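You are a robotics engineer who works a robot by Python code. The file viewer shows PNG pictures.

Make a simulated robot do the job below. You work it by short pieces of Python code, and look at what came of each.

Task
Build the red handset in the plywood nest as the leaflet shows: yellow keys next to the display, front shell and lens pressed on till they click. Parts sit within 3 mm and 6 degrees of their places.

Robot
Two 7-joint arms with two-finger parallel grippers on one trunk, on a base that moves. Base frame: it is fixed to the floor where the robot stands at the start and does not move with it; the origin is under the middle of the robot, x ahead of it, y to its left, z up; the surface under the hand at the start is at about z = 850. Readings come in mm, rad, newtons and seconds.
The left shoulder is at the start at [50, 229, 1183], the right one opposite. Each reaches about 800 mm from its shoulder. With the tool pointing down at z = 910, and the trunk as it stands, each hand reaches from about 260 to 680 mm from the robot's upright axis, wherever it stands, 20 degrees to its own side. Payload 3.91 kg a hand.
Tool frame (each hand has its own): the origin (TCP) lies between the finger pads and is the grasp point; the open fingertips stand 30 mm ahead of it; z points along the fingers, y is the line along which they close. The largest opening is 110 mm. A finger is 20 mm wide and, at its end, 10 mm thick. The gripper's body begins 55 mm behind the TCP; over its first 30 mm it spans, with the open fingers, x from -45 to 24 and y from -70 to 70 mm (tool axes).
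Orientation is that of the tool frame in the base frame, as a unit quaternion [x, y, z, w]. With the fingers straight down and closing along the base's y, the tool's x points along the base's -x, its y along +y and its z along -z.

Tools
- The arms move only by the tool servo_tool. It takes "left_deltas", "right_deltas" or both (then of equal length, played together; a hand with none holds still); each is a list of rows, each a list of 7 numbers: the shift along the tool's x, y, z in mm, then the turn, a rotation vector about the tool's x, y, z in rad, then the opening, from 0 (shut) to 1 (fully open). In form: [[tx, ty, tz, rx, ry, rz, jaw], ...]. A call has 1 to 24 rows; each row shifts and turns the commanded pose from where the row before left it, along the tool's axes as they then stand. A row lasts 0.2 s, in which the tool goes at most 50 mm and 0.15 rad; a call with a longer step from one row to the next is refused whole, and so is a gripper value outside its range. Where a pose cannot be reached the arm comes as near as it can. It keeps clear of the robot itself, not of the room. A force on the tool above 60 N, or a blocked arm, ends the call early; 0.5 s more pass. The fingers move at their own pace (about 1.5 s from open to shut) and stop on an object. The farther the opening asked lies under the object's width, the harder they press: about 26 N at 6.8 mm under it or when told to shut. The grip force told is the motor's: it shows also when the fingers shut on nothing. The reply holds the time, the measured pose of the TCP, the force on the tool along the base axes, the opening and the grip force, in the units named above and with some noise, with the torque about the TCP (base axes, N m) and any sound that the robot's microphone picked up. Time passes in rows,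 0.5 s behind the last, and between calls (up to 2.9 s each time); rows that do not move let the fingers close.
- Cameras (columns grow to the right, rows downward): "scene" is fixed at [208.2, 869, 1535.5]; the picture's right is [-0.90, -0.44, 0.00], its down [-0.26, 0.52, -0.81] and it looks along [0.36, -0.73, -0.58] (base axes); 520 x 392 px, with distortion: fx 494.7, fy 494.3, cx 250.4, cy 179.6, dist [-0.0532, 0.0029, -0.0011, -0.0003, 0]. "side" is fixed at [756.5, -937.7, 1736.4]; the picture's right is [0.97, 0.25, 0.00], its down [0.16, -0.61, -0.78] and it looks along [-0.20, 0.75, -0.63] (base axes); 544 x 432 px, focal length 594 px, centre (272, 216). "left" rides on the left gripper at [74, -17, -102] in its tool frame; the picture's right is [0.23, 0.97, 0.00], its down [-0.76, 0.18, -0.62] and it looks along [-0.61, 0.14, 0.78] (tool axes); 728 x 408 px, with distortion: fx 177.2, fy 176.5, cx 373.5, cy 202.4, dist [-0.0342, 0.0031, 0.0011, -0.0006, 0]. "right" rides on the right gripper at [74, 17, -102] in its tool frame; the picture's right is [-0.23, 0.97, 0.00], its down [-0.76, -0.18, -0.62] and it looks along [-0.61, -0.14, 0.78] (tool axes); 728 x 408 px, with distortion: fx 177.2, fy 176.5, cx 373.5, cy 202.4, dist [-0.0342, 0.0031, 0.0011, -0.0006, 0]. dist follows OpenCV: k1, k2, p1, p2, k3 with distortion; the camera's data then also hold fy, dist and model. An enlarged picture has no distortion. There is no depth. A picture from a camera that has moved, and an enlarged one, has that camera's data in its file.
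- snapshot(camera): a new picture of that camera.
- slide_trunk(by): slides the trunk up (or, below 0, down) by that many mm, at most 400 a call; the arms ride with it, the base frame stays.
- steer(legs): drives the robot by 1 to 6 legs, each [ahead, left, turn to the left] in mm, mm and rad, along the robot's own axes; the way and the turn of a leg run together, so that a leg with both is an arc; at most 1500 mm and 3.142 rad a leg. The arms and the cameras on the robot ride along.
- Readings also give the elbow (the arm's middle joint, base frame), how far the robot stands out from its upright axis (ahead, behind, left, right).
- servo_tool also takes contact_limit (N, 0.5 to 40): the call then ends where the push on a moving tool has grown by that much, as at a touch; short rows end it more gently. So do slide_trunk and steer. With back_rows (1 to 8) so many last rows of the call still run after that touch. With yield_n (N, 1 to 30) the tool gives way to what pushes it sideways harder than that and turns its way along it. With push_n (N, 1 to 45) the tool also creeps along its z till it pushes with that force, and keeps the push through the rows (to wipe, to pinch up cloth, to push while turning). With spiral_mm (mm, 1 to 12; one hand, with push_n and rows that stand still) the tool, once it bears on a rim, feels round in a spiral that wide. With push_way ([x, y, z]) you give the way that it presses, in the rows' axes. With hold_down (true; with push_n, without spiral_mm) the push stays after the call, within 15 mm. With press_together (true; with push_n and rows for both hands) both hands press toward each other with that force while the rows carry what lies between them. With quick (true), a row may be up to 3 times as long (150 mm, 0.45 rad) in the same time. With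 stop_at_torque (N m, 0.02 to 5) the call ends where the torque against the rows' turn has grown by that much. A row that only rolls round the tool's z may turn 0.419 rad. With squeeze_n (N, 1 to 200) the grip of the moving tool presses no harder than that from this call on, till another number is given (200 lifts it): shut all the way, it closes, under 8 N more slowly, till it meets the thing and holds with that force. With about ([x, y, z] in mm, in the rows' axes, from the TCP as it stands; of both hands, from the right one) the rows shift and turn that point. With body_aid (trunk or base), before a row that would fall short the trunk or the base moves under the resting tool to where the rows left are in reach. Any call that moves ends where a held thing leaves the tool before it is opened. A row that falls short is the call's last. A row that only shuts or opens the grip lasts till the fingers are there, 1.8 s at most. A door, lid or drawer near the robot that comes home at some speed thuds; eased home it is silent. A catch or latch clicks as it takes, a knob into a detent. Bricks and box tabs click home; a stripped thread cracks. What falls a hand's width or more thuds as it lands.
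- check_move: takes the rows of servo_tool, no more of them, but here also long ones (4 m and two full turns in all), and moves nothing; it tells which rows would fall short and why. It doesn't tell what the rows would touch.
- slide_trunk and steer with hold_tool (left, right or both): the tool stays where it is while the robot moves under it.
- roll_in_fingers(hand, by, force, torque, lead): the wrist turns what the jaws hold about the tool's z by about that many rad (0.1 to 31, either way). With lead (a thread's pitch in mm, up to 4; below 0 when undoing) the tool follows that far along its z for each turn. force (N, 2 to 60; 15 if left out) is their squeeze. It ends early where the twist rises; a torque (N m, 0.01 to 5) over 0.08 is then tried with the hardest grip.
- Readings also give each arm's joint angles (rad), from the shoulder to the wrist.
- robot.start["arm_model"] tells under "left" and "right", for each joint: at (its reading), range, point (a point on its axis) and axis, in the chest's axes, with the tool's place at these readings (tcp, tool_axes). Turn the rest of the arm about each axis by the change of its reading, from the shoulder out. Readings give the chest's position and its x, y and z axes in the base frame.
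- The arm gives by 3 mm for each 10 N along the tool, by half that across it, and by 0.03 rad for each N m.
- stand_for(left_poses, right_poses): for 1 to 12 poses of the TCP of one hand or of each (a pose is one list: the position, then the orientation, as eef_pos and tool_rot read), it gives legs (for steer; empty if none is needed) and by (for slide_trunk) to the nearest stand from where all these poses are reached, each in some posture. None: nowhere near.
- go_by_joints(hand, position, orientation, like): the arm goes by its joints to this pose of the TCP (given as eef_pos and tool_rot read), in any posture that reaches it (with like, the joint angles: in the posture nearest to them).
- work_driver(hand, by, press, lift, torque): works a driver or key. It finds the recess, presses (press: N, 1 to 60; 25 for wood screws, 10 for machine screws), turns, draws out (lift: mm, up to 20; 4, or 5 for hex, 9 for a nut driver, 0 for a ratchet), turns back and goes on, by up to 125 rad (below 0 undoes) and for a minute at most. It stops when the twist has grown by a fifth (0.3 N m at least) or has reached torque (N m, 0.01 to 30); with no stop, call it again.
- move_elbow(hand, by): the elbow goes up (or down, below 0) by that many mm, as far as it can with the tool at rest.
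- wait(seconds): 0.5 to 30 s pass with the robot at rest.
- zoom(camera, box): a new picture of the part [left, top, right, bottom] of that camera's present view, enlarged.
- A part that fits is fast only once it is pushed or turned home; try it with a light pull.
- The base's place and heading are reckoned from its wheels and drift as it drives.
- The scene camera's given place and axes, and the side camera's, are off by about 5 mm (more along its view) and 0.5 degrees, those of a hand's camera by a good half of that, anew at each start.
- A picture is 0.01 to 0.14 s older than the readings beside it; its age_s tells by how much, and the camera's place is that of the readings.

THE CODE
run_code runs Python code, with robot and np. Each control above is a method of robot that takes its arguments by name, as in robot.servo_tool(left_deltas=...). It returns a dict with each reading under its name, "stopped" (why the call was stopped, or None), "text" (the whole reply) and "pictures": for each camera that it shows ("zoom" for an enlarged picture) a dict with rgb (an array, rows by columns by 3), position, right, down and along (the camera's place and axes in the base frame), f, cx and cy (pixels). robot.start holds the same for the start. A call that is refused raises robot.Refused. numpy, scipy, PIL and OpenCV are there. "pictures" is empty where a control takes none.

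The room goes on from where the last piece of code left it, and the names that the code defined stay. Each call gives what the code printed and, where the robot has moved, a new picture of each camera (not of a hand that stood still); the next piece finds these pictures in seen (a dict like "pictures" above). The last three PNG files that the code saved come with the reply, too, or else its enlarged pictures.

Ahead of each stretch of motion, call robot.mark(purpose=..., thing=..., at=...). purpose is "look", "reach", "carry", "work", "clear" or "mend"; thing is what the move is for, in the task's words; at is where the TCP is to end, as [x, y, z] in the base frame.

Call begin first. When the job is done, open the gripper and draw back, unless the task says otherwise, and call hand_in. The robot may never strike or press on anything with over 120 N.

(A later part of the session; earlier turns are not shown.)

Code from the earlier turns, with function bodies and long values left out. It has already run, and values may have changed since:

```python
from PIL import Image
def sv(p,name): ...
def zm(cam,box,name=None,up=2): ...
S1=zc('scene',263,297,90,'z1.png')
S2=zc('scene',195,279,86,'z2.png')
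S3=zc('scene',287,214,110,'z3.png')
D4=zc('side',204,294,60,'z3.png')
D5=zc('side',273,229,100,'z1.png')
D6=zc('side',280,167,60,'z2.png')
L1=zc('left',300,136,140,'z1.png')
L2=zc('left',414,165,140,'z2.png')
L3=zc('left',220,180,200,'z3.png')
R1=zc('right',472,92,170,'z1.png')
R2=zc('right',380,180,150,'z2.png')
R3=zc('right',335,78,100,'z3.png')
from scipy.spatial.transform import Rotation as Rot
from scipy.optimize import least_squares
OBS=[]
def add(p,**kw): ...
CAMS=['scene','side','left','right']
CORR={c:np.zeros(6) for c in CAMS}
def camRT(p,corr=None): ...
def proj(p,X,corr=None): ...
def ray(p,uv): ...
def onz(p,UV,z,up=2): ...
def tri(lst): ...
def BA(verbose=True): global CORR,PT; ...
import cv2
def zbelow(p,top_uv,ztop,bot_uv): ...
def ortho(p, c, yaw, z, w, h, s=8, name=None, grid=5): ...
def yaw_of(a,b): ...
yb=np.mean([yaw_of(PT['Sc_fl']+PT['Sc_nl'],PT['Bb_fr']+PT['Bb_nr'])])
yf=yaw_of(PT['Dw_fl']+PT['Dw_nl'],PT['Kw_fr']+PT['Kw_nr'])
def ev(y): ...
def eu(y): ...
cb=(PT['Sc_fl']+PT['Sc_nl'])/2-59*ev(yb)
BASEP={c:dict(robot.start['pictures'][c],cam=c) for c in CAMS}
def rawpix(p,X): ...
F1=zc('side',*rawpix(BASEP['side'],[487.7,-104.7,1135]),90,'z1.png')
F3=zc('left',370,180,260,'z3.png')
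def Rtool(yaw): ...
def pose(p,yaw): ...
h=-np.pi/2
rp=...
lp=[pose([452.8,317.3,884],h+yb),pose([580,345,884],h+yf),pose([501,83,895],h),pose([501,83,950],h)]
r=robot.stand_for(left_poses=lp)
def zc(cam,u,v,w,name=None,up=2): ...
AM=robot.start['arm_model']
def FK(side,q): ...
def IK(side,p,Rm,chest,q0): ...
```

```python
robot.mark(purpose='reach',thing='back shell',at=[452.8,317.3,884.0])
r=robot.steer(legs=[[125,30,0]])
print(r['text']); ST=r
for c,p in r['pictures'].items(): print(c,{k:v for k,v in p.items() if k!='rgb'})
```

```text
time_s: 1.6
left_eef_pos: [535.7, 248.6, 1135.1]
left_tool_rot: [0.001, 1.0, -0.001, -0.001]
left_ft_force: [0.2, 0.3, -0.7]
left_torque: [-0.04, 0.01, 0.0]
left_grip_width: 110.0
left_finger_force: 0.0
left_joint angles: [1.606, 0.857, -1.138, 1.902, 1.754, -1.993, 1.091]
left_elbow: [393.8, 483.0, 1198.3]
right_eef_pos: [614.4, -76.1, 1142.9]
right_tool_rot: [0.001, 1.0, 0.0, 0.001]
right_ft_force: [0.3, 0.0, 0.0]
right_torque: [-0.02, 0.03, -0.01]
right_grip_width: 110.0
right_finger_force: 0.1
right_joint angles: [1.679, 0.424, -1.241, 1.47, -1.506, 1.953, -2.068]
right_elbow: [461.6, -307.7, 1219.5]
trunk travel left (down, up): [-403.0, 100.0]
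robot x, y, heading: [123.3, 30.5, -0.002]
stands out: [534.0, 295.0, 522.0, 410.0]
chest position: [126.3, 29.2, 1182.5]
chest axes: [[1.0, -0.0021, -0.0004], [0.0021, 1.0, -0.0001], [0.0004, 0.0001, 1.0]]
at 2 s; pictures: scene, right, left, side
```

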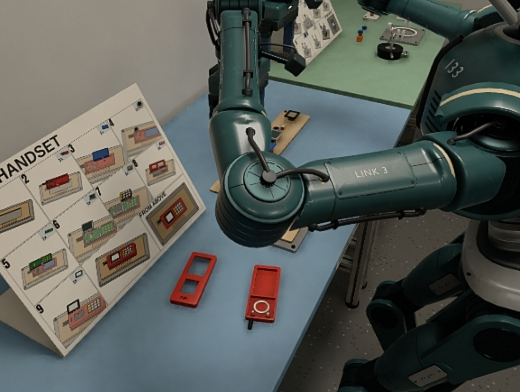

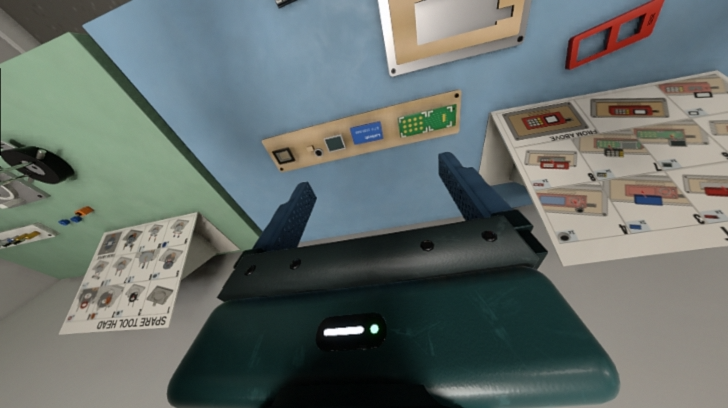

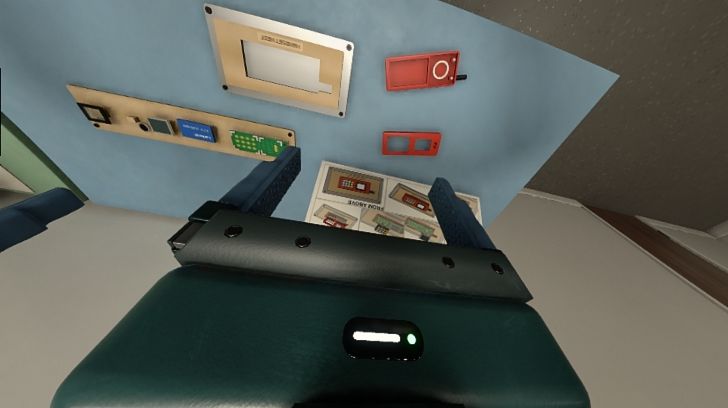

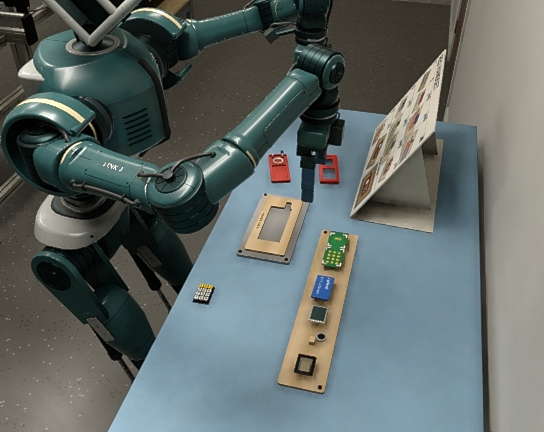

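```python
np.set_printoptions(precision=4,suppress=True,linewidth=160)
r2=robot.snapshot(camera='left'); print(r2.keys(), r2['text'])
def toolRT(r,side): return Rot.from_quat(r[side+'_tool_rot']).as_matrix(),np.array(r[side+'_eef_pos'])
for side in('left','right'):
    for rr,p in((robot.start,robot.start['pictures'][side]),(ST,seen[side]),(ST,robot.snapshot(camera=side)['pictures'][side])):
        R,t=toolRT(rr,side)
        print(side,p['position'],R.T@(p['position']-t),R.T@p['right'],R.T@p['down'],R.T@p['along'])
for side in('left','right'):
    for rr in (robot.start,ST):
        t,R,_=FK(side,np.array(rr[side+'_joint angles'])); C=np.array(rr['chest axes']).T
        print(side,C@t+rr['chest position'],rr[side+'_eef_pos'], rr[side+'_joint angles'])
R,t=toolRT(robot.start,'left')
for q in([10,-55,30],[-10,-55,30],[10,55,30],[-10,55,30]): print(q,2*proj(F3,R@np.array(q)+t))
F4=zc('right',378,180,260,'z1.png')
R,t=toolRT(ST,'right')
for q in([10,-55,30],[-10,-55,30],[10,55,30],[-10,55,30]): print(q,2*proj(F4,R@np.array(q)+t))
F5=zc('left',293,160,70,'z2.png');F6=zc('left',440,190,70,'z3.png')
```

```text
dict_keys(['stopped', 'text', 'taken', 'pictures']) taken
left [ 334.9  203.2 1237.4] [  74.8032  -15.6032 -101.5196] [0.2278 0.9737 0.0005] [-0.7608  0.1784 -0.624 ] [-0.6077  0.1418  0.7814]
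left [ 462.1  232.3 1237.2] [  73.7711  -16.6514 -101.9197] [ 0.2275  0.9737 -0.0006] [-0.7611  0.1775 -0.624 ] [-0.6075  0.1424  0.7814]
left [ 462.1  232.3 1237.2] [  73.7711  -16.6514 -101.9197] [ 0.2275  0.9737 -0.0006] [-0.7611  0.1775 -0.624 ] [-0.6075  0.1424  0.7814]
right [ 413.9  -87.3 1246.9] [  73.6291   17.2526 -102.8474] [-0.2254  0.9743  0.0009] [-0.7632 -0.176  -0.6218] [-0.6056 -0.1407  0.7832]
right [ 540.1  -59.6 1245.7] [  74.1271   16.3516 -102.9484] [-0.2275  0.9738  0.0013] [-0.7632 -0.1775 -0.6213] [-0.6047 -0.1423  0.7836]
right [ 540.1  -59.6 1245.7] [  74.1271   16.3516 -102.9484] [-0.2275  0.9738  0.0013] [-0.7632 -0.1775 -0.6213] [-0.6047 -0.1423  0.7836]
left [ 410.0697  219.3871 1136.4126] [409.5, 218.6, 1135.7] [1.606, 0.857, -1.138, 1.902, 1.754, -1.993, 1.091]
left [ 536.4112  247.5221 1135.1268] [535.7, 248.6, 1135.1] [1.606, 0.857, -1.138, 1.902, 1.754, -1.993, 1.091]
right [ 488.067  -105.0329 1144.2561] [487.7, -104.7, 1144.2] [1.679, 0.426, -1.241, 1.47, -1.504, 1.953, -2.068]
right [ 613.795   -76.3672 1142.9447] [614.4, -76.1, 1142.9] [1.679, 0.424, -1.241, 1.47, -1.506, 1.953, -2.068]
[10, -55, 30] [361.3066 239.7034]
[-10, -55, 30] [363.2545 364.2357]
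[10, 55, 30] [1088.8188  396.7212]
[-10, 55, 30] [1035.9891  497.321 ]
[10, -55, 30] [364.1387 418.4756]
[-10, -55, 30] [414.5165 514.5754]
[10, 55, 30] [1062.7949  270.4216]
[-10, 55, 30] [1062.6821  388.0547]
at 2 s; pictures: z1.png, z2.png, z3.png
```

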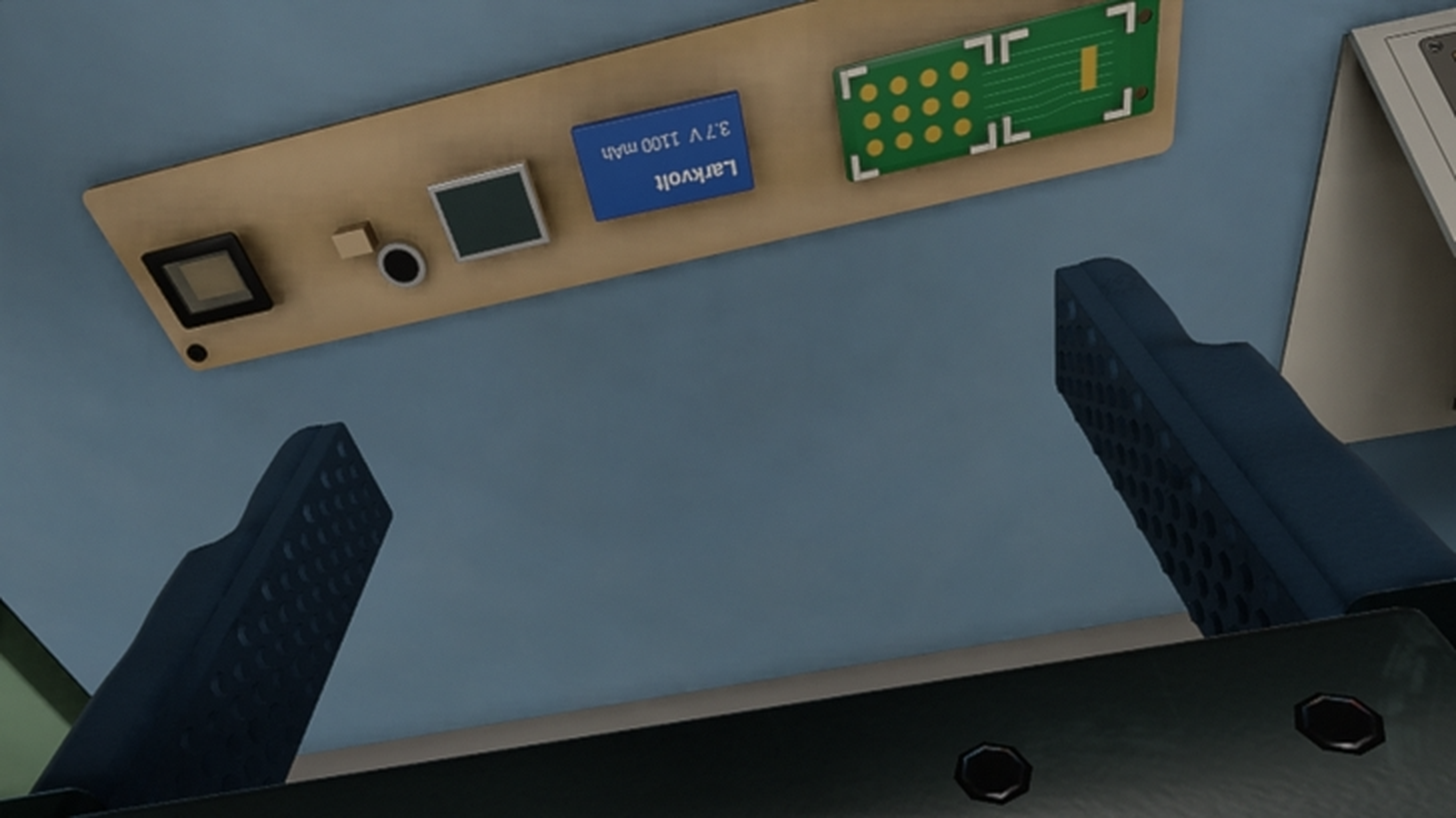

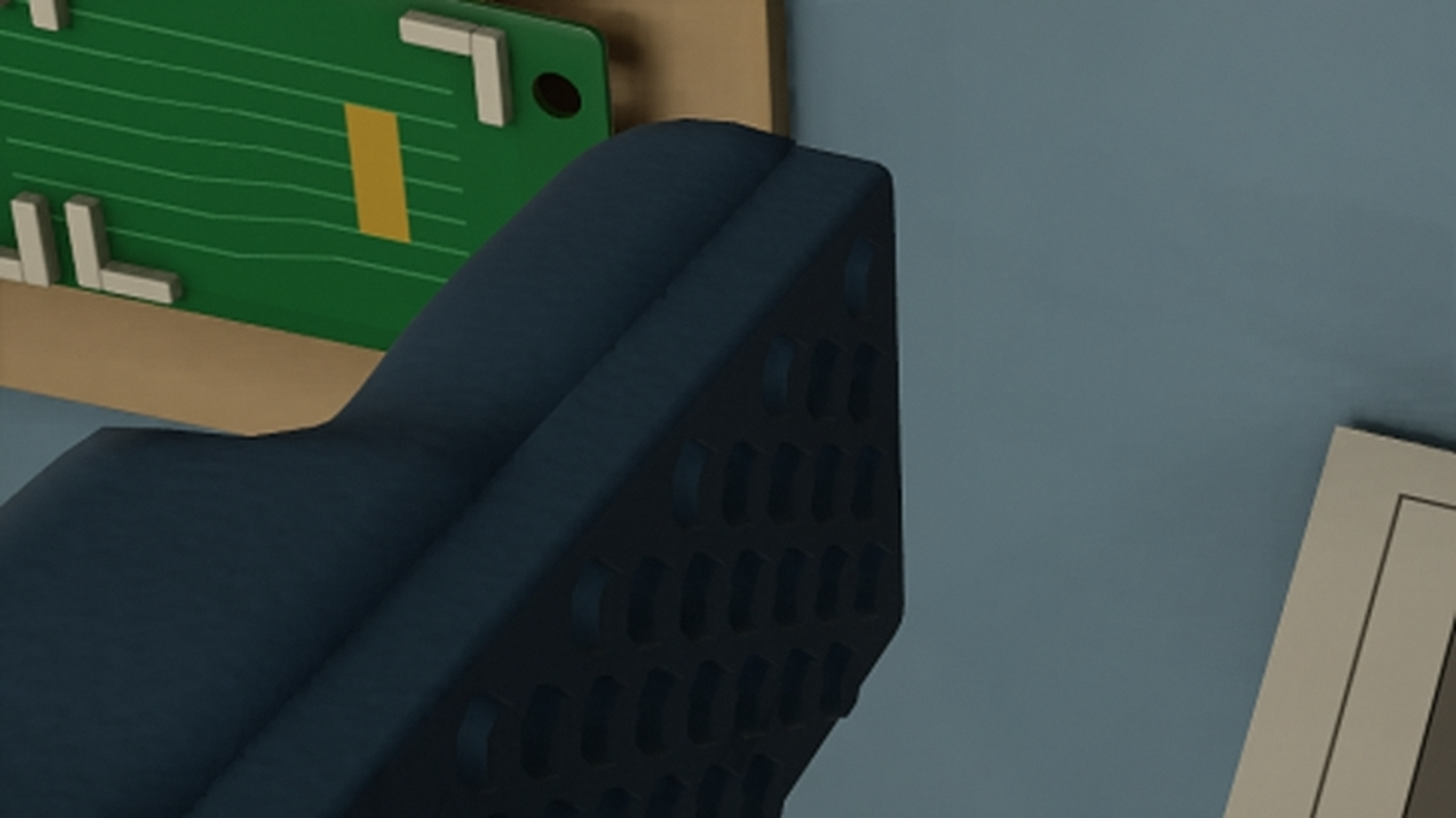

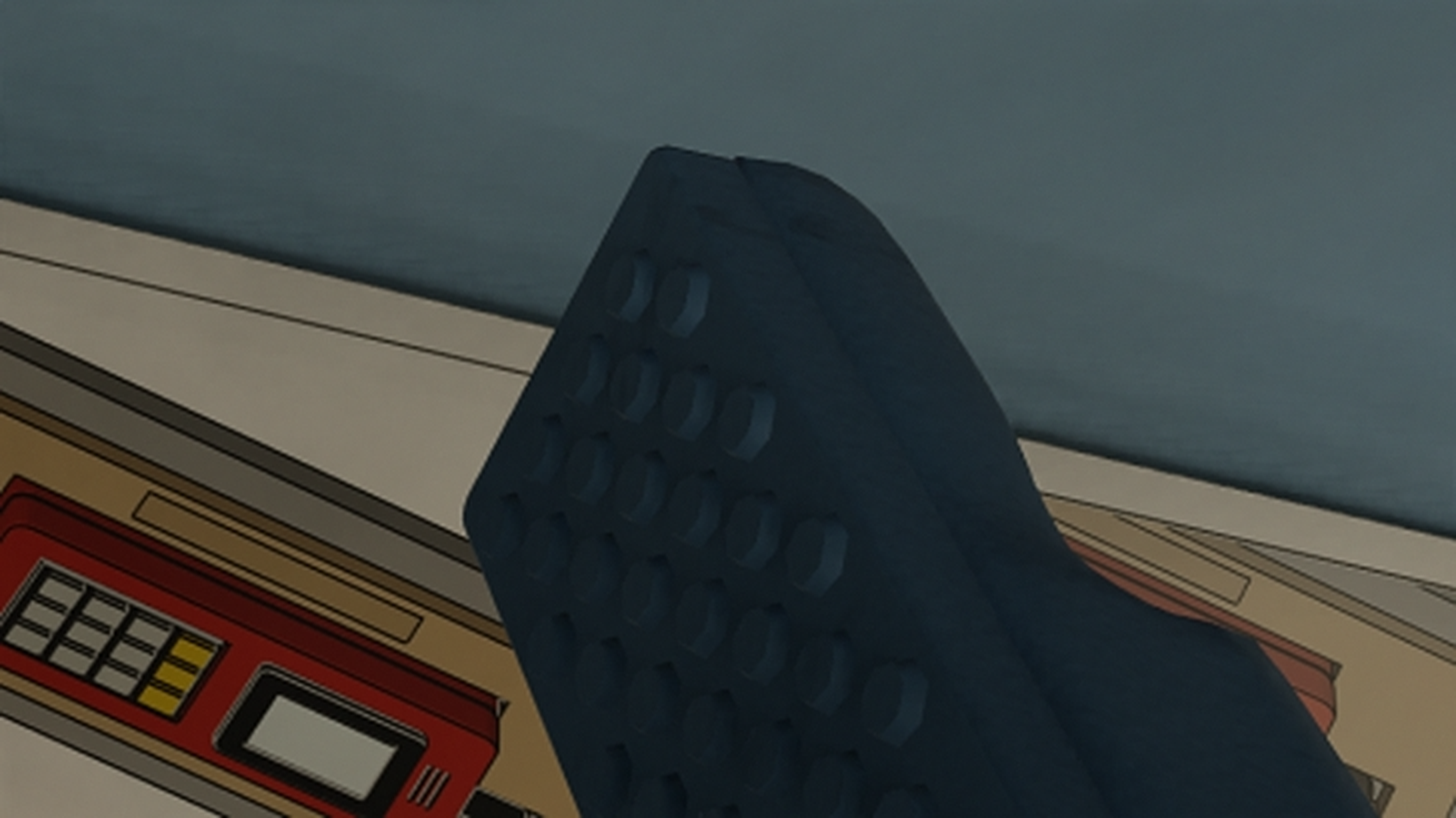

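```python
np.set_printoptions(precision=2,suppress=True,linewidth=160)
def mount(side):
    s=-1 if side=='left' else 1
    al=np.array([-0.6066,-s*0.1418,0.7823]); al/=np.linalg.norm(al)
    rt=np.array([-s*0.2277,0.9737,0]); rt-=al*(rt@al); rt/=np.linalg.norm(rt)
    return np.array([rt,np.cross(al,rt),al]).T,np.array([74.0,s*17.0,-102.3])
ZERO={c:np.zeros(6) for c in CAMS}
def tool_from_pic(p):
    Rc,tc=camRT(p,ZERO); Rm,tm=mount(p['cam']); R=Rc@Rm.T
    return R,tc-R@tm
def cur(side):
    p=dict(robot.snapshot(camera=side)['pictures'][side],cam=side); BASEP[side]=p
    return tool_from_pic(p)
def ypr(R):
    return np.degrees((Rot.from_matrix(R)*Rtool(h).inv()).as_euler('xyz'))
JAW={'left':1.0,'right':1.0}
def plan(side,via,R1,jaw=None,n=None,vmax=42,wmax=0.135,rot_win=(0,1),jaw_win=(0,.7),start=None,rad=30):
    """rows along a polyline with rounded corners, eased at both ends"""
    R0,t0=start or cur(side)
    P=[t0]+[np.array(v,float) for v in via]
    pts=[P[0]]
    for i in range(1,len(P)-1):
        a,b,c=P[i-1],P[i],P[i+1]; la,lc=np.linalg.norm(b-a),np.linalg.norm(c-b)
        ra=min(rad,la*0.5); rc=min(rad,lc*0.5)
        A=b+(a-b)/la*ra; C=b+(c-b)/lc*rc
        for s in np.linspace(0,1,15): pts.append((1-s)**2*A+2*s*(1-s)*b+s*s*C)
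    pts.append(P[-1]); pts=np.array(pts)
    L=np.r_[0,np.cumsum(np.linalg.norm(np.diff(pts,axis=0),axis=1))]
    R1=R0 if R1 is None else (R1.as_matrix() if isinstance(R1,Rot) else R1)
    rv=Rot.from_matrix(R0.T@R1).as_rotvec()
    def ease(s,a=0.3):
        s=np.clip(s,0,1); v=1/(1-a)
        return np.where(s<a,v*s*s/(2*a),np.where(s>1-a,1-v*(1-s)**2/(2*a),v*(s-a/2)))
    j0=JAW[side]; j1=j0 if jaw is None else jaw
    for m in ([n] if n else range(1,25)):
        s=np.arange(m+1)/m
        X=np.stack([np.interp(ease(s)*L[-1],L,pts[:,k]) for k in range(3)],1)
        w=ease((s-rot_win[0])/(rot_win[1]-rot_win[0]),0.2)
        Rs=[R0@Rot.from_rotvec(rv*x).as_matrix() for x in w]
        jw=j0+(j1-j0)*np.clip((s-jaw_win[0])/(jaw_win[1]-jaw_win[0]),0,1)
        rows=[[float(x) for x in np.r_[Rs[i].T@(X[i+1]-X[i]),rv*(w[i+1]-w[i]),jw[i+1]]] for i in range(m)]
        A=np.array(rows)
        if np.linalg.norm(A[:,:3],axis=1).max()<=vmax and np.linalg.norm(A[:,3:6],axis=1).max()<=wmax: break
    return rows
LOG=[]
def run(left=None,right=None,**kw):
    global ST
    if left: kw['left_deltas']=left; JAW['left']=left[-1][6]
    if right: kw['right_deltas']=right; JAW['right']=right[-1][6]
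    r=robot.servo_tool(**kw); ST=r; LOG.append({k:v for k,v in r.items() if k!='pictures'})
    skip=['trunk travel','stands out','chest axes','robot x']+[s+'_elbow' for s in('left','right')]+[s+'_' for s,v in(('left',left),('right',right)) if not v]
    print('; '.join(l for l in r['text'].split('\n') if not any(l.startswith(s) for s in skip)),'| stopped:',r['stopped'])
    for s,v in(('left',left),('right',right)):
        if v: R,t=cur(s); print('  ',s,'tcp',t,'ang',ypr(R),'rows',len(v))
    return r
cb=cb+0.15*ev(yb)
tgt=np.array([cb[0],cb[1],915.])
rows=plan('left',[tgt+[0,0,60],tgt],Rtool(h+yb),jaw=66/110,rot_win=(0,.9))
print(robot.check_move(left_deltas=rows)['text'])
robot.mark(purpose='reach',thing='back shell',at=[452.8,317.3,884.0])
r=run(left=rows); print(tgt,np.degrees(yb))
```

```text
every row is in reach
time_s: 4.7; left_eef_pos: [452.2, 316.4, 914.8]; left_tool_rot: [0.584, 0.811, -0.001, 0.0]; left_ft_force: [-0.5, 0.1, -0.4]; left_torque: [0.03, 0.01, -0.01]; left_grip_width: 66.1; left_finger_force: 0.1; left_joint angles: [1.22, 1.306, -1.492, 2.274, 1.332, -1.433, -0.264]; left joints allow a turn about the tool's z of: [2.618, -3.142]; chest position: [126.5, 29.2, 1183.0] | stopped: None
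   left tcp [451.99 316.26 914.58] ang [-0.14  0.   18.33] rows 13
[452.75 317.42 915.  ] 18.375439451257364
at 5 s; pictures: scene, left, side
```

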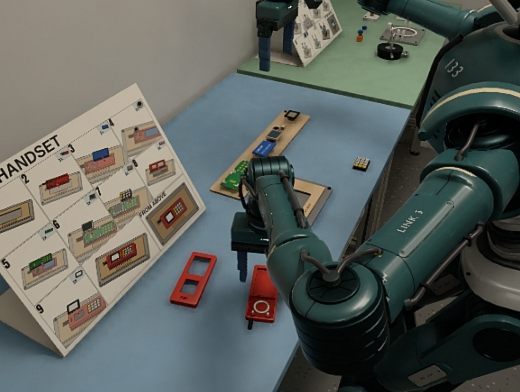

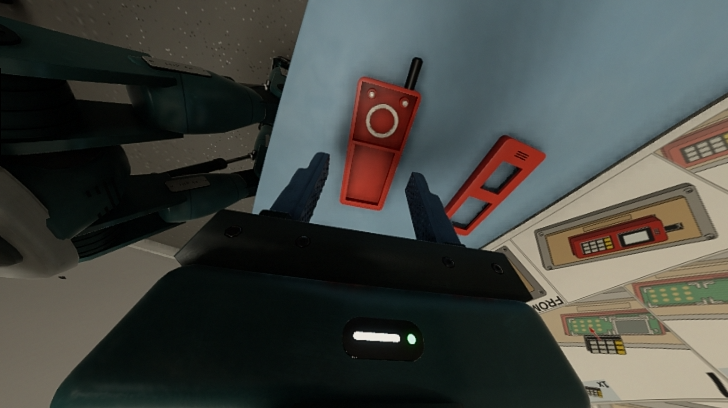

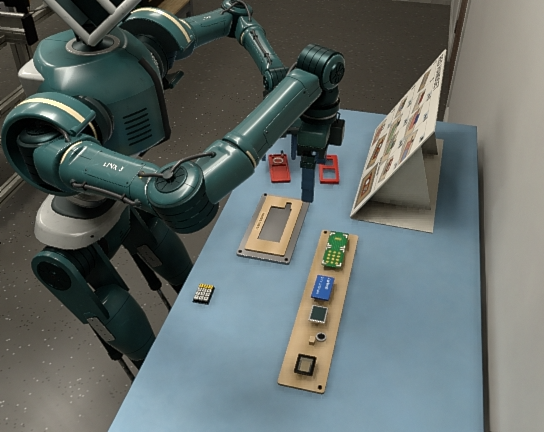

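```python
L4=zc('left',420,150,330,'z1.png')
D8=zc('side',*rawpix(BASEP['side'],[452,316,885]),64,'z2.png')
S6=zc('scene',*rawpix(BASEP['scene'],[462,316,885]),86,'z3.png')
for k in PT:
    if k[:2] in('Bb','Sc','Kw','Dw','pi'): print(k,2*proj(L4,PT[k]))
R,t=cur('left')
for q in([10,-33.7,30],[-10,-33.7,30],[10,33.7,30],[-10,33.7,30]): print(q,[2*proj(p,R@np.array(q)+t) for p in(L4,D8,S6)])
```

```text
Bb_fl [606.27 441.61]
Bb_fr [534.97 658.97]
Bb_nl [441.48 405.3 ]
Bb_nr [401.08 634.91]
Dw_fl [1147.42  501.34]
Dw_fr [1038.31  610.81]
Dw_nl [1061.42  466.97]
Dw_nr [958.83 583.58]
Kw_fl [1014.75  648.92]
Kw_fr [903.22 759.67]
Kw_nl [913.89 617.21]
Kw_nr [812.39 734.99]
Sc_fl [702.9  203.68]
Sc_fr [623.44 432.94]
Sc_nl [469.42 138.21]
Sc_nr [429.23 388.19]
pin_f [649.01 235.18]
pin_n [510.25 197.42]
[10, -33.7, 30] [array([346.31, 441.9 ]), array([319.96, 405.54]), array([806.  , 493.98])]
[-10, -33.7, 30] [array([337.59, 532.29]), array([327.71, 477.7 ]), array([817.87, 390.45])]
[10, 33.7, 30] [array([681.76, 514.54]), array([757.06, 389.47]), array([340.48, 442.51])]
[-10, 33.7, 30] [array([648.02, 593.89]), array([769.22, 461.3 ]), array([360.83, 340.83])]
at 5 s; pictures: z1.png, z2.png, z3.png
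```

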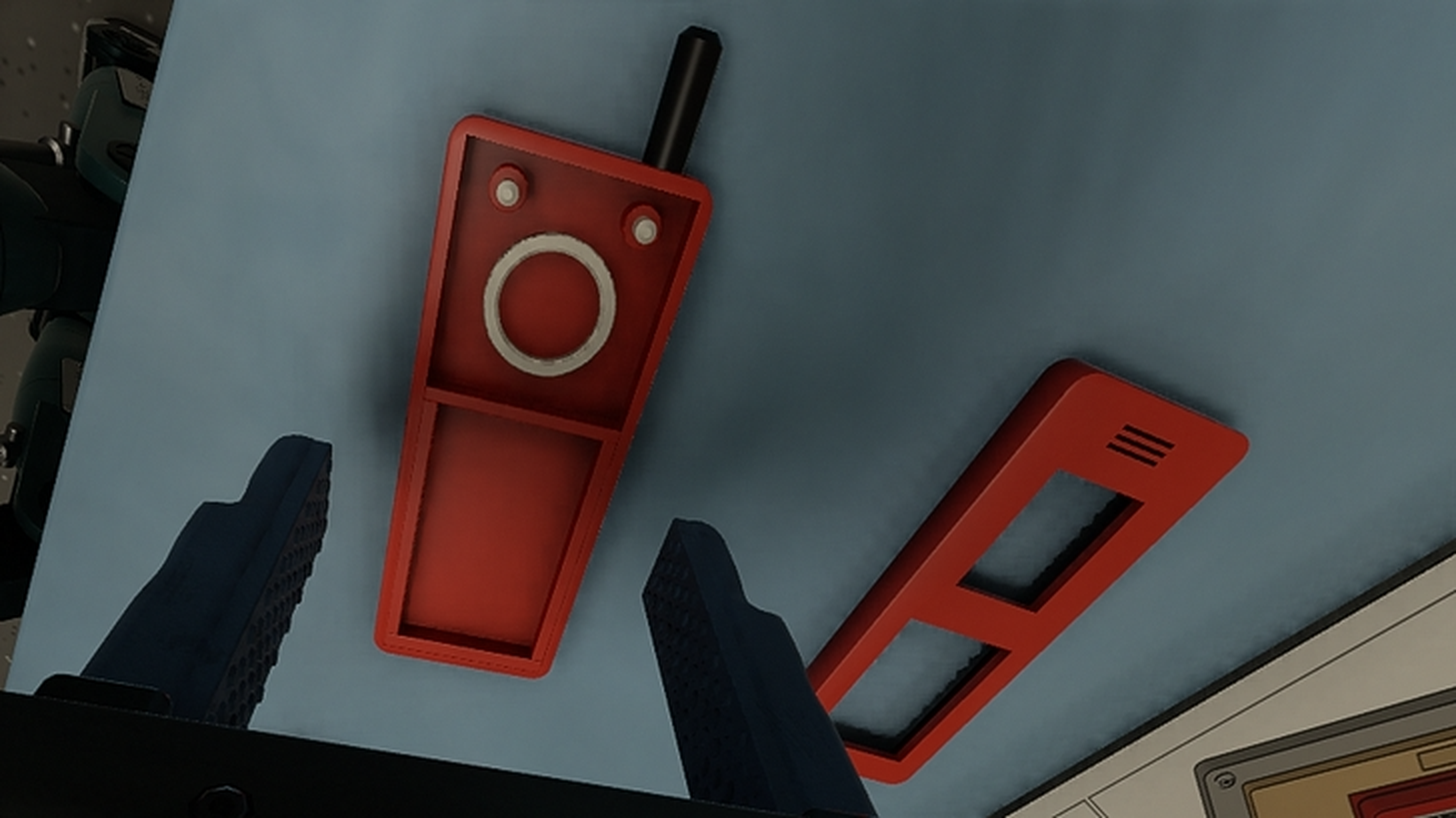

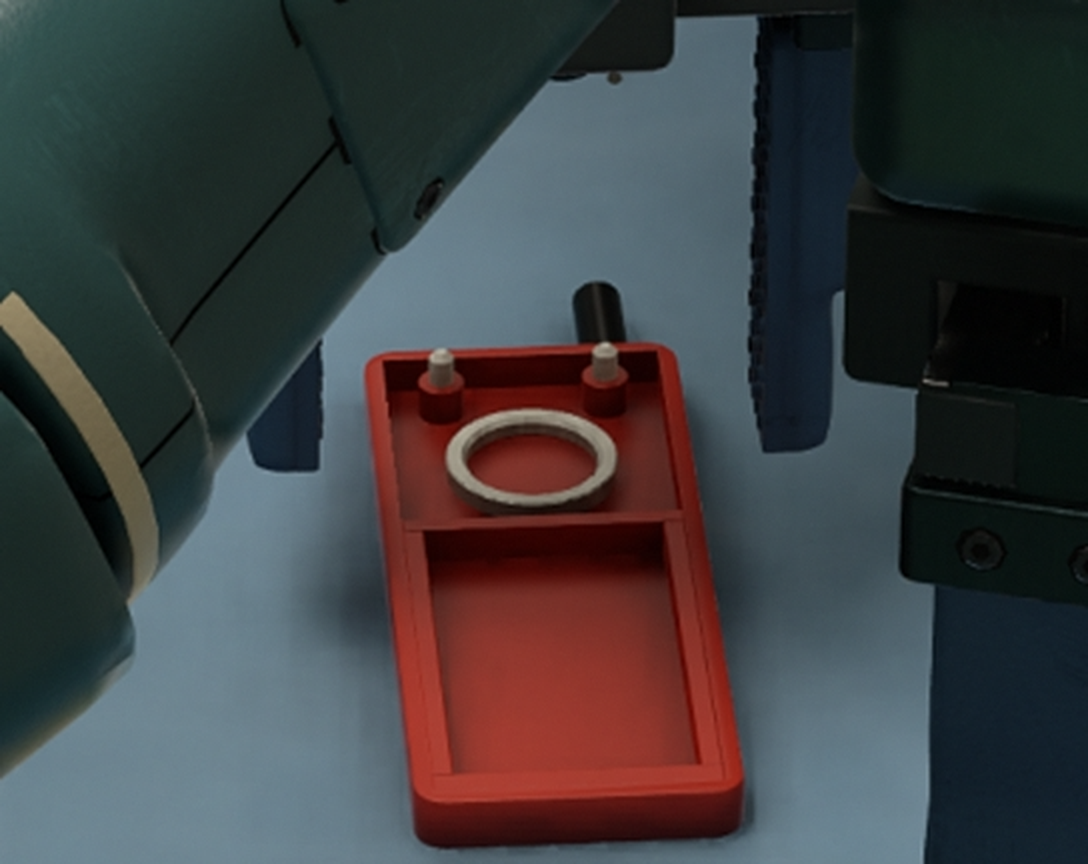

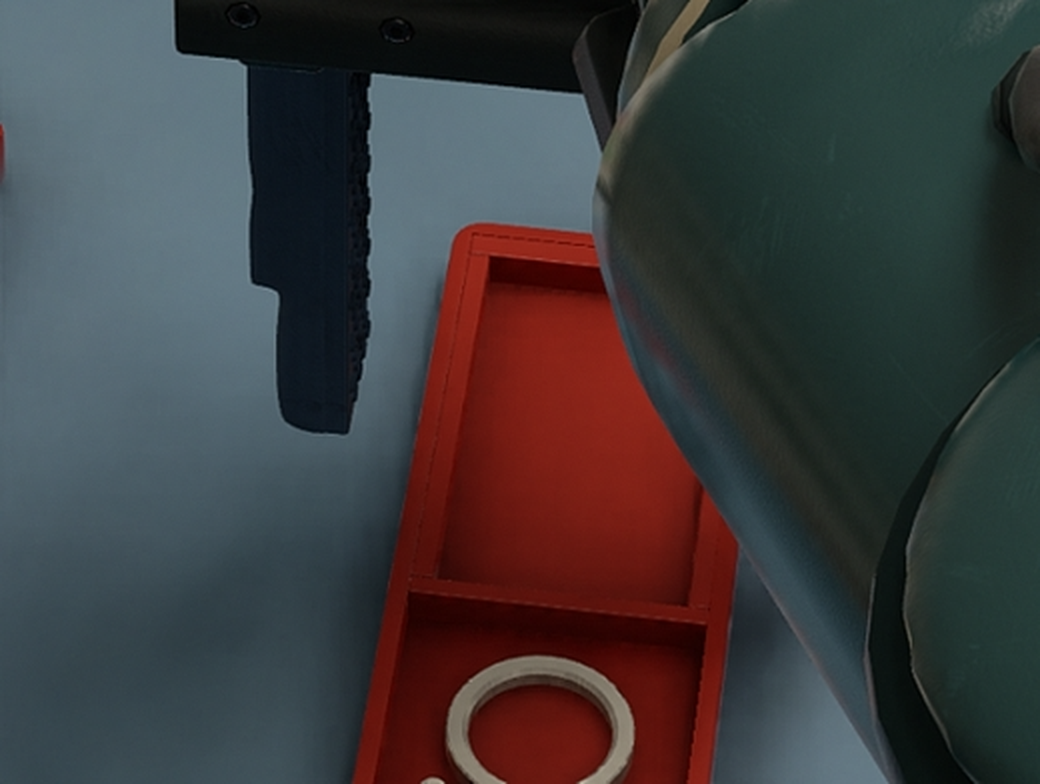

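```python
for p in (L4,F4,F5,F6,D8,S6): p['post']=True
add(L4,Bb_fl=(603,441),Bb_fr=(532,659),Bb_nl=(438,403),Bb_nr=(398,634),Sc_fl=(701,201),Sc_fr=(621,432),Sc_nl=(467,134),Sc_nr=(426,386),pin_f=(646,233),pin_n=(507,194),Dw_fl=(1145,502),Dw_fr=(1035,612),Dw_nl=(1058,468),Dw_nr=(956,585),Kw_fl=(1011,650),Kw_fr=(900,761),Kw_nl=(911,618))
add(F4,p0n=(868,92),p0m=(871,120),p0f=(875,147),p3n=(959,70),p3m=(961,99),p3f=(963,127),spk=(402,265),Ds_nr=(435,193),Ds_nl=(521,171),Ds_fl=(542,238),Ds_fr=(461,258))
FOBS=[]
def addf(p,hp,w,lst):
    for sx,sy,u,v in lst: FOBS.append((p,hp,w,sx,sy,np.array([u,v])/2))
addf(F3,F3,110,[(1,-1,348,236),(-1,-1,350,359),(1,1,1093,398),(-1,1,1044,496)])
addf(F5,F5,110,[(1,-1,892,167),(-1,-1,905,614)]); addf(F6,F6,110,[(1,1,655,143),(-1,1,460,520)])
addf(F4,F4,110,[(1,-1,343,420),(-1,-1,393,516),(1,1,1056,268),(-1,1,1056,385)])
addf(L4,L4,66.1,[(1,-1,331,443),(1,1,674,517),(-1,1,642,595)])
addf(D8,L4,66.1,[(-1,-1,320,471),(-1,1,763,453)]); addf(S6,L4,66.1,[(1,1,348,435)])
addf(F1,R1,110,[(1,1,586,337),(-1,1,711,354)])
ODO=np.zeros(3); FING=np.array([10,.7,30.])
def odo(X,o,inv=False):  # reported frame (after the drive) -> map
    c=np.array([126,29,0.]); R=Rot.from_euler('z',o[2]).as_matrix(); d=np.array([o[0],o[1],0])
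    return (X-c-d)@R+c if inv else (X-c)@R.T+c+d
def BA2(verbose=False):
    global CORR,PT,ODO,FING
    names=sorted({k for _,k,_ in OBS})
    X0=np.array([PT[n] if n in PT else tri([(p,uv) for p,k,uv in OBS if k==n]) for n in names])
    idx={n:i for i,n in enumerate(names)}
    sig={'scene':[4,4,8,.007,.007,.007],'side':[4,4,8,.007,.007,.007],'left':[2,2,4,.004,.004,.004],'right':[2,2,4,.004,.004,.004]}
    groups=[[n for n in names if n[:2] in('P_','A_')],[n for n in names if n[:2]=='s_'],[n for n in names if n[:3] in('Kw_','Dw_')],[n for n in names if n[:3] in('Bb_','Sc_')],[n for n in names if n[:3]=='ts_']]
    byp={}
    for p,k,uv in OBS: byp.setdefault(id(p),[p,[],[]]); byp[id(p)][1].append(idx[k]); byp[id(p)][2].append(uv)
    def pj(p,X,corr,o): return proj(p,odo(X,o,True) if (p.get('post') and p['cam'] in('left','right')) else X,corr)
    TF=[tool_from_pic(f[1]) for f in FOBS]
    def fres(corr,o,fg):
        r=[]
        for (p,hp,w,sx,sy,uv),(R,t) in zip(FOBS,TF):
            X=R@np.array([sx*fg[0],sy*(w/2+fg[1]),fg[2]])+t
            if hp.get('post'): X=odo(X,o)
            dist=np.linalg.norm(X-p['position'])
            r.append((pj(p,X,corr,o)-uv)*dist/p['f'])
        return np.array(r)
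    def res(x):
        corr={c:x[6*i:6*i+6] for i,c in enumerate(CAMS)}; o=x[24:27]; fg=x[27:30]
        X=x[30:].reshape(-1,3); r=[]
        for p,ii,uv in byp.values(): r.append(((pj(p,X[ii],corr,o)-np.array(uv))/0.5).ravel())
        for c in CAMS: r.append(corr[c]/sig[c])
        r.append(o/[3,3,.005]); r.append((fg-[10,.7,30])/[.3,.5,.1]); r.append(fres(corr,o,fg).ravel()/0.2)
        for g in groups:
            z=X[[idx[n] for n in g],2]; r.append((z-z.mean())/0.05)
        return np.concatenate(r)
    x0=np.concatenate([np.concatenate([CORR[c] for c in CAMS]),ODO,FING,X0.ravel()])
    s=least_squares(res,x0,x_scale='jac',loss='soft_l1')
    CORR={c:s.x[6*i:6*i+6] for i,c in enumerate(CAMS)}; ODO=s.x[24:27]; FING=s.x[27:30]
    PT={n:s.x[30:].reshape(-1,3)[i] for n,i in idx.items()}
    for c in CAMS: print(c,CORR[c][:3],np.degrees(CORR[c][3:]))
    print('odo',ODO[:2],np.degrees(ODO[2]),'fing',FING,'cost',s.cost); print(fres(CORR,ODO,FING).T)
    for p,ii,uv in byp.values(): e=pj(p,s.x[30:].reshape(-1,3)[ii],CORR,ODO)-np.array(uv); print(p['cam'],e.mean(0),e.std(0))
    for n in ['P_fl','P_fr','P_nl','P_nr','Sc_fl','Sc_nl','Bb_fr','Bb_nr','Dw_fl','p0m','spk','Ds_fl','k1','Ln_nl']: print(n,PT[n])
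BA2()
```

```text
scene [-1.37  1.49  8.59] [-0.23 -0.1  -0.31]
side [ 1.97 -2.25 -6.96] [0.02 0.05 0.09]
left [2.63 0.61 3.16] [-0.24  0.06 -0.01]
right [ 1.09 -1.6  -2.32] [0.06 0.04 0.07]
odo [0.31 0.59] 0.19718437238179537 fing [ 9.81  1.05 30.  ] cost 81.96982561749816
[[-0.1   0.09  0.01 -0.58 -0.04 -0.09  0.02 -0.05 -0.11  0.11 -0.12 -0.03  0.17  0.13 -0.04 -0.41 -0.02 -0.08  0.16 -0.5 ]
 [ 0.01  0.07 -0.22 -0.03 -0.05  0.41 -0.02 -0.25  0.14 -0.15  0.12 -0.02 -0.01 -0.05 -0.01  0.    0.02  0.12 -0.25 -0.18]]
scene [0.05 0.06] [0.42 0.19]
side [ 0.06 -0.11] [0.27 0.3 ]
left [-0.03  0.07] [0.15 0.22]
right [-0.1  -0.07] [0.23 0.14]
scene [ 0.03 -0.03] [0.39 0.31]
side [ 0.05 -0.08] [0.33 0.21]
left [0.19 0.03] [0.58 0.35]
scene [-0.   -0.04] [0.33 0.15]
side [0.07 0.08] [0.35 0.28]
scene [ 0.   -0.01] [0.08 0.07]
side [-0.15  0.13] [0.1 0.1]
right [0.12 0.12] [0.28 0.32]
left [-0.26  0.01] [0.8  0.44]
scene [-0.17 -0.  ] [0.69 0.19]
side [ 0.3  -0.01] [0.3  0.17]
side [-0.07 -0.  ] [0.3  0.04]
side [0.02 0.01] [0.39 0.01]
right [-0.02 -0.02] [0.2  0.23]
left [-0.03 -0.05] [0.13 0.28]
right [ 0.21 -0.07] [0.49 0.24]
P_fl [527.43 147.61 863.33]
P_fr [527.65  22.15 863.34]
P_nl [476.14 147.57 863.33]
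P_nr [476.21  22.24 863.32]
Sc_fl [455.59 382.63 858.31]
Sc_nl [413.81 368.7  858.32]
Bb_fr [488.41 273.54 858.31]
Bb_nr [452.71 261.69 858.3 ]
Dw_fl [584.65 390.86 859.88]
p0m [652.37 -15.96 867.11]
spk [ 667.21 -214.29  861.04]
Ds_fl [ 665.95 -150.35  870.49]
k1 [ 402.23 -143.02  859.83]
Ln_nl [ 641.66 -276.39  870.38]
at 5 s; pictures: none, as the robot has not moved
```

```python
PRE={id(p) for p in (L1,L2,L3,R1,R2,R3,F3)}
_camRT0=camRT
def camRT(p,corr=None):
    R,t=_camRT0(p,corr)
    if p['cam'] in('left','right') and id(p) not in PRE:
        return Rot.from_euler('z',ODO[2]).as_matrix()@R,odo(t,ODO)
    return R,t
from scipy.ndimage import map_coordinates,gaussian_filter1d
def rect(u0,u1,v0,v1,z,m=1.0,sides='nflr'):
    d={'n':((u0,v0+m,z),(u0,v1-m,z)),'f':((u1,v0+m,z),(u1,v1-m,z)),'r':((u0+m,v0,z),(u1-m,v0,z)),'l':((u0+m,v1,z),(u1-m,v1,z))}
    return [d[s] for s in sides]
def circ(u,v,z,r,n=16,a0=0,a1=2*np.pi):
    a=np.linspace(a0,a1,n+1); k=r/(1-((a1-a0)/n)**2/12)
    return [((u+k*np.cos(x),v+k*np.sin(x),z),(u+k*np.cos(y),v+k*np.sin(y),z)) for x,y in zip(a[:-1],a[1:])]
def split(model,L=5):
    o=[]
    for a,b in model:
        a,b=np.array(a,float),np.array(b,float); n=max(1,int(round(np.linalg.norm(b-a)/L)))
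        o+=[(a+(b-a)*i/n,a+(b-a)*(i+1)/n) for i in range(n)]
    return np.array(o)
def xf(ps,X):  # pose: x,y,z, roll, pitch, yaw in degrees
    return np.asarray(X,float)@Rot.from_euler('xyz',ps[3:6],degrees=True).as_matrix().T+ps[:3]
def edges(p,S,ps,rng):
    A=proj(p,xf(ps,S[:,0])); B=proj(p,xf(ps,S[:,1])); H,W=p['rgb'].shape[:2]
    if 'g' not in p: p['g']=(p['rgb']/255.)**0.7*255
    out=[]
    for i,(a,b) in enumerate(zip(A,B)):
        mmpp=((xf(ps,S[i].mean(0))-camRT(p)[1])@camRT(p)[0][:,2])/p['f']
        k=max(1.5,rng/mmpp); d=b-a; L=np.linalg.norm(d)
        if L<0.5 or min(a[0],b[0],a[1],b[1])<k+3 or max(a[0],b[0])>W-k-3 or max(a[1],b[1])>H-k-3: continue
        n=np.array([-d[1],d[0]])/L; s=np.arange(-k-2,k+2,.25); tt=np.linspace(0.05,.95,max(3,int(L)))
        Q=a+tt[:,None,None]*d+s[None,:,None]*n-.5
        pr=np.stack([map_coordinates(p['g'][...,c],[Q[...,1],Q[...,0]],order=1).mean(0) for c in range(3)],1)
        g=np.linalg.norm(gaussian_filter1d(pr,2.0,axis=0,order=1),axis=1)*4
        pk=[j for j in range(1,len(s)-1) if g[j]>=g[j-1] and g[j]>g[j+1] and abs(s[j])<=k and g[j]>4]
        if not pk: continue
        j=max(pk,key=lambda j:g[j]*np.exp(-.5*(s[j]/(.7*k))**2))
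        o=s[j]+.25*.5*(g[j-1]-g[j+1])/(g[j-1]-2*g[j]+g[j+1])
        out.append((i,(a+b)/2+o*n,n,mmpp))
    return out
def fit(pics,model,ps,free=(0,1,5),rngs=(1.5,.8,.5),tag=''):
    S=split(model); ps=np.array(ps,float); free=list(free); M=S.mean(1)
    for rng in rngs:
        E=[(p,edges(p,S,ps,rng)) for p in pics]
        E=[(p,[e[0] for e in es],np.array([e[1] for e in es]),np.array([e[2] for e in es]),np.array([e[3] for e in es])) for p,es in E if es]
        def res(x):
            q=ps.copy(); q[free]=x
            return np.concatenate([((proj(p,xf(q,M[ii]))-uv)*n).sum(1)*mm for p,ii,uv,n,mm in E])
        s=least_squares(res,ps[free],loss='cauchy',f_scale=.15); ps[free]=s.x
    if tag: print(tag,ps,'n',len(s.fun),'/',len(S)*len(pics),'med|r| %.2f'%np.median(abs(s.fun)))
    return ps
def show(p,items,name=None,up=2,gam=.7):
    im=np.array(Image.fromarray(((p['rgb']/255.)**gam*255).astype('u1')).resize((p['rgb'].shape[1]*up,p['rgb'].shape[0]*up),Image.LANCZOS))
    for (model,ps),col in zip(items,[(0,255,0),(0,255,255),(255,255,0),(255,0,255)]):
        for a,b in model:
            A,B=(proj(p,xf(np.array(ps,float),[a,b]))*up-.5)*16
            cv2.line(im,tuple(int(x) for x in A),tuple(int(x) for x in B),col,1,cv2.LINE_AA,4)
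    if name: Image.fromarray(im).save(name)
    return im
def look(cam,X,w,name=None):
    if cam in('left','right'): cur(cam)
    return zc(cam,*rawpix(BASEP[cam],X),w,name)
# models, origin at the middle of the top face
M_back=rect(-18.8,18.8,-54.7,10.8,0)+rect(-22,22,13.8,59,0)
M_nest=rect(-25.65,25.65,-62.65,62.65,0,sides='nfr')+[((-24.5,62.65,0),(6,62.65,0)),((7,64,0),(7,85,0)),((21,64,0),(21,85,0)),((8,85.7,0),(20,85.7,0))]
NEST=np.r_[np.mean([PT[k] for k in('P_fl','P_fr','P_nl','P_nr')],0),0,0,0.07]
NEST=fit([S3,D5,L1,R1],M_nest,NEST,(0,1,2,5),tag='nest')
cb=(PT['Sc_fl']+PT['Sc_nl'])/2-59*ev(yb)
BACK=fit([S1,D6,L2,L4],M_back,np.r_[cb,0,0,18.4],(0,1,2,5),tag='back')
b1=fit([L4],M_back,BACK,tag='back in hand cam'); b2=fit([L4],M_back,BACK,(0,1,2,5),tag='back in hand cam')
R,t=cur('left'); print(t,ypr(R))
for rr,z in((13.3,-2.5),(10.8,-2.5)):
    q=fit([S1,D6,L2,L4],circ(0,0,0,rr),np.r_[xf(BACK,[0,34,z]),0,0,0],(0,1,2),tag='ring'); print((q[:3]-BACK[:3])@Rot.from_euler('z',BACK[5],degrees=True).as_matrix())
L5=look('left',xf(BACK,[0,34,0]),130)
show(L5,[(M_back+circ(0,34,-2.5,13.3)+circ(0,34,-2.5,10.8),BACK)],'z1.png');
```

```text
nest [501.85  84.84 863.35   0.     0.    -0.  ] n 297 / 304 med|r| 0.12
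back [453.33 319.53 858.23   0.     0.    18.36] n 291 / 296 med|r| 0.07
back in hand cam [453.27 319.58 858.23   0.     0.    18.31] n 74 / 74 med|r| 0.09
back in hand cam [453.13 319.71 859.1    0.     0.    18.31] n 74 / 74 med|r| 0.05
[451.3  317.97 914.58] [-0.14  0.   18.53]
ring [442.54 351.91 855.88   0.     0.     0.  ] n 64 / 64 med|r| 0.21
[-0.04 34.14 -2.35]
ring [442.88 352.18 854.84   0.     0.     0.  ] n 53 / 64 med|r| 0.16
[ 0.36 34.29 -3.39]
at 5 s; pictures: z1.png
```

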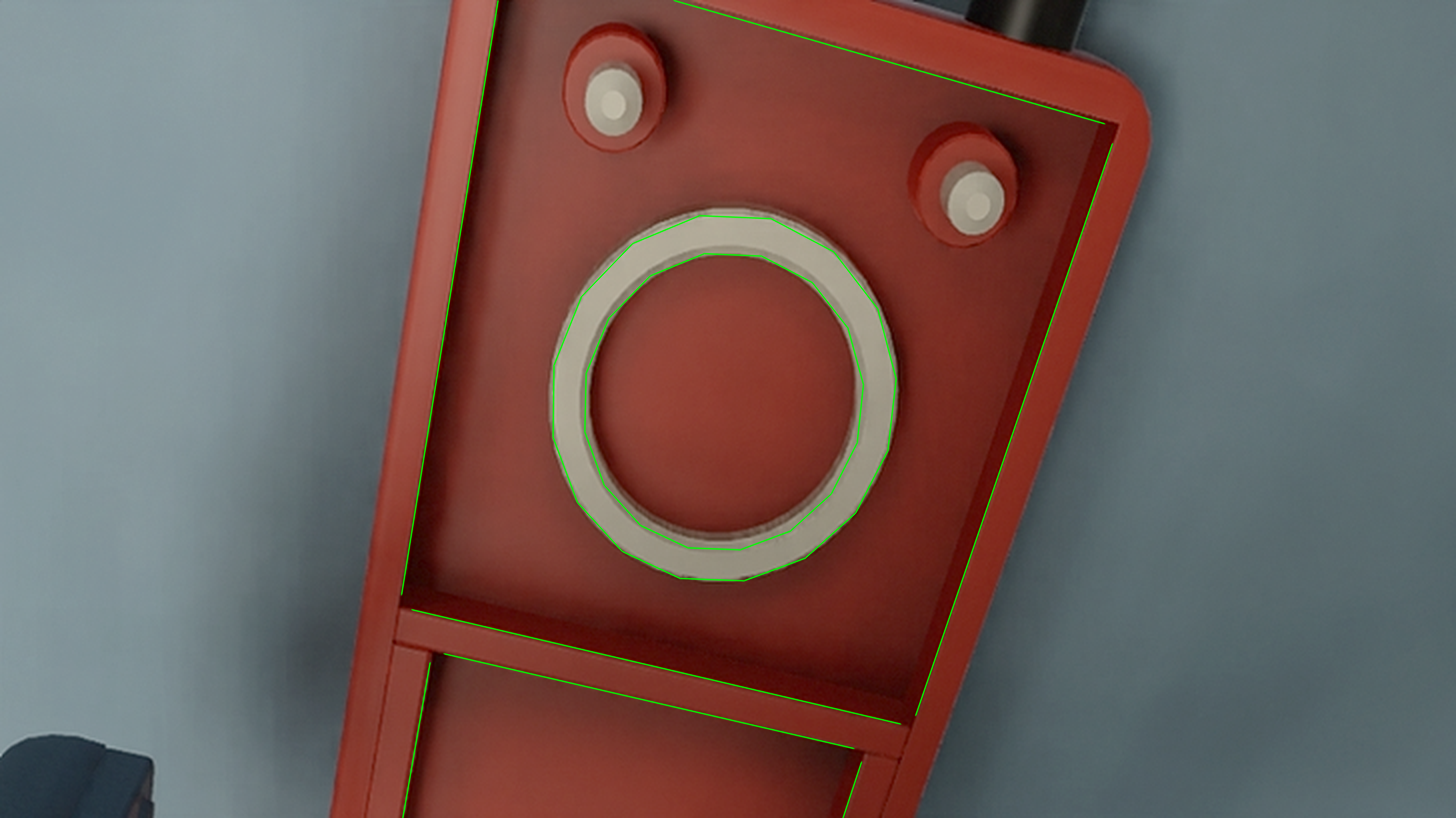

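```python
def Ry(deg): return Rtool(h+np.radians(deg))
def fl(x): return [float(v) for v in x]
tgt=np.r_[BACK[:2],BACK[2]-3.6+30]
robot.mark(purpose='reach',thing='back shell',at=fl(tgt))
r=run(left=plan('left',[tgt],Ry(18.33),jaw=58/110,n=5),squeeze_n=15); print(tgt)
L6=look('left',BACK[:3],260)
q=fit([L6],M_back,BACK,tag='back')
show(L6,[(M_back,BACK)],'z1.png');
```

```text
time_s: 6.0; left_eef_pos: [454.6, 319.4, 884.4]; left_tool_rot: [0.588, 0.809, 0.0, 0.0]; left_ft_force: [0.0, -0.3, -0.3]; left_torque: [-0.01, 0.02, -0.02]; left_grip_width: 58.2; left_finger_force: 0.1; left_joint angles: [1.159, 1.286, -1.527, 2.231, 1.26, -1.367, -0.283]; left joints allow a turn about the tool's z of: [2.618, -3.316]; chest position: [126.5, 29.2, 1183.0] | stopped: None
   left tcp [452.87 322.23 885.21] ang [-0.01  0.02 18.17] rows 5
[453.33 319.53 884.63]
back [453.02 320.89 858.23   0.     0.    18.48] n 64 / 74 med|r| 0.05
at 6 s; pictures: scene, left, side, z1.png
```

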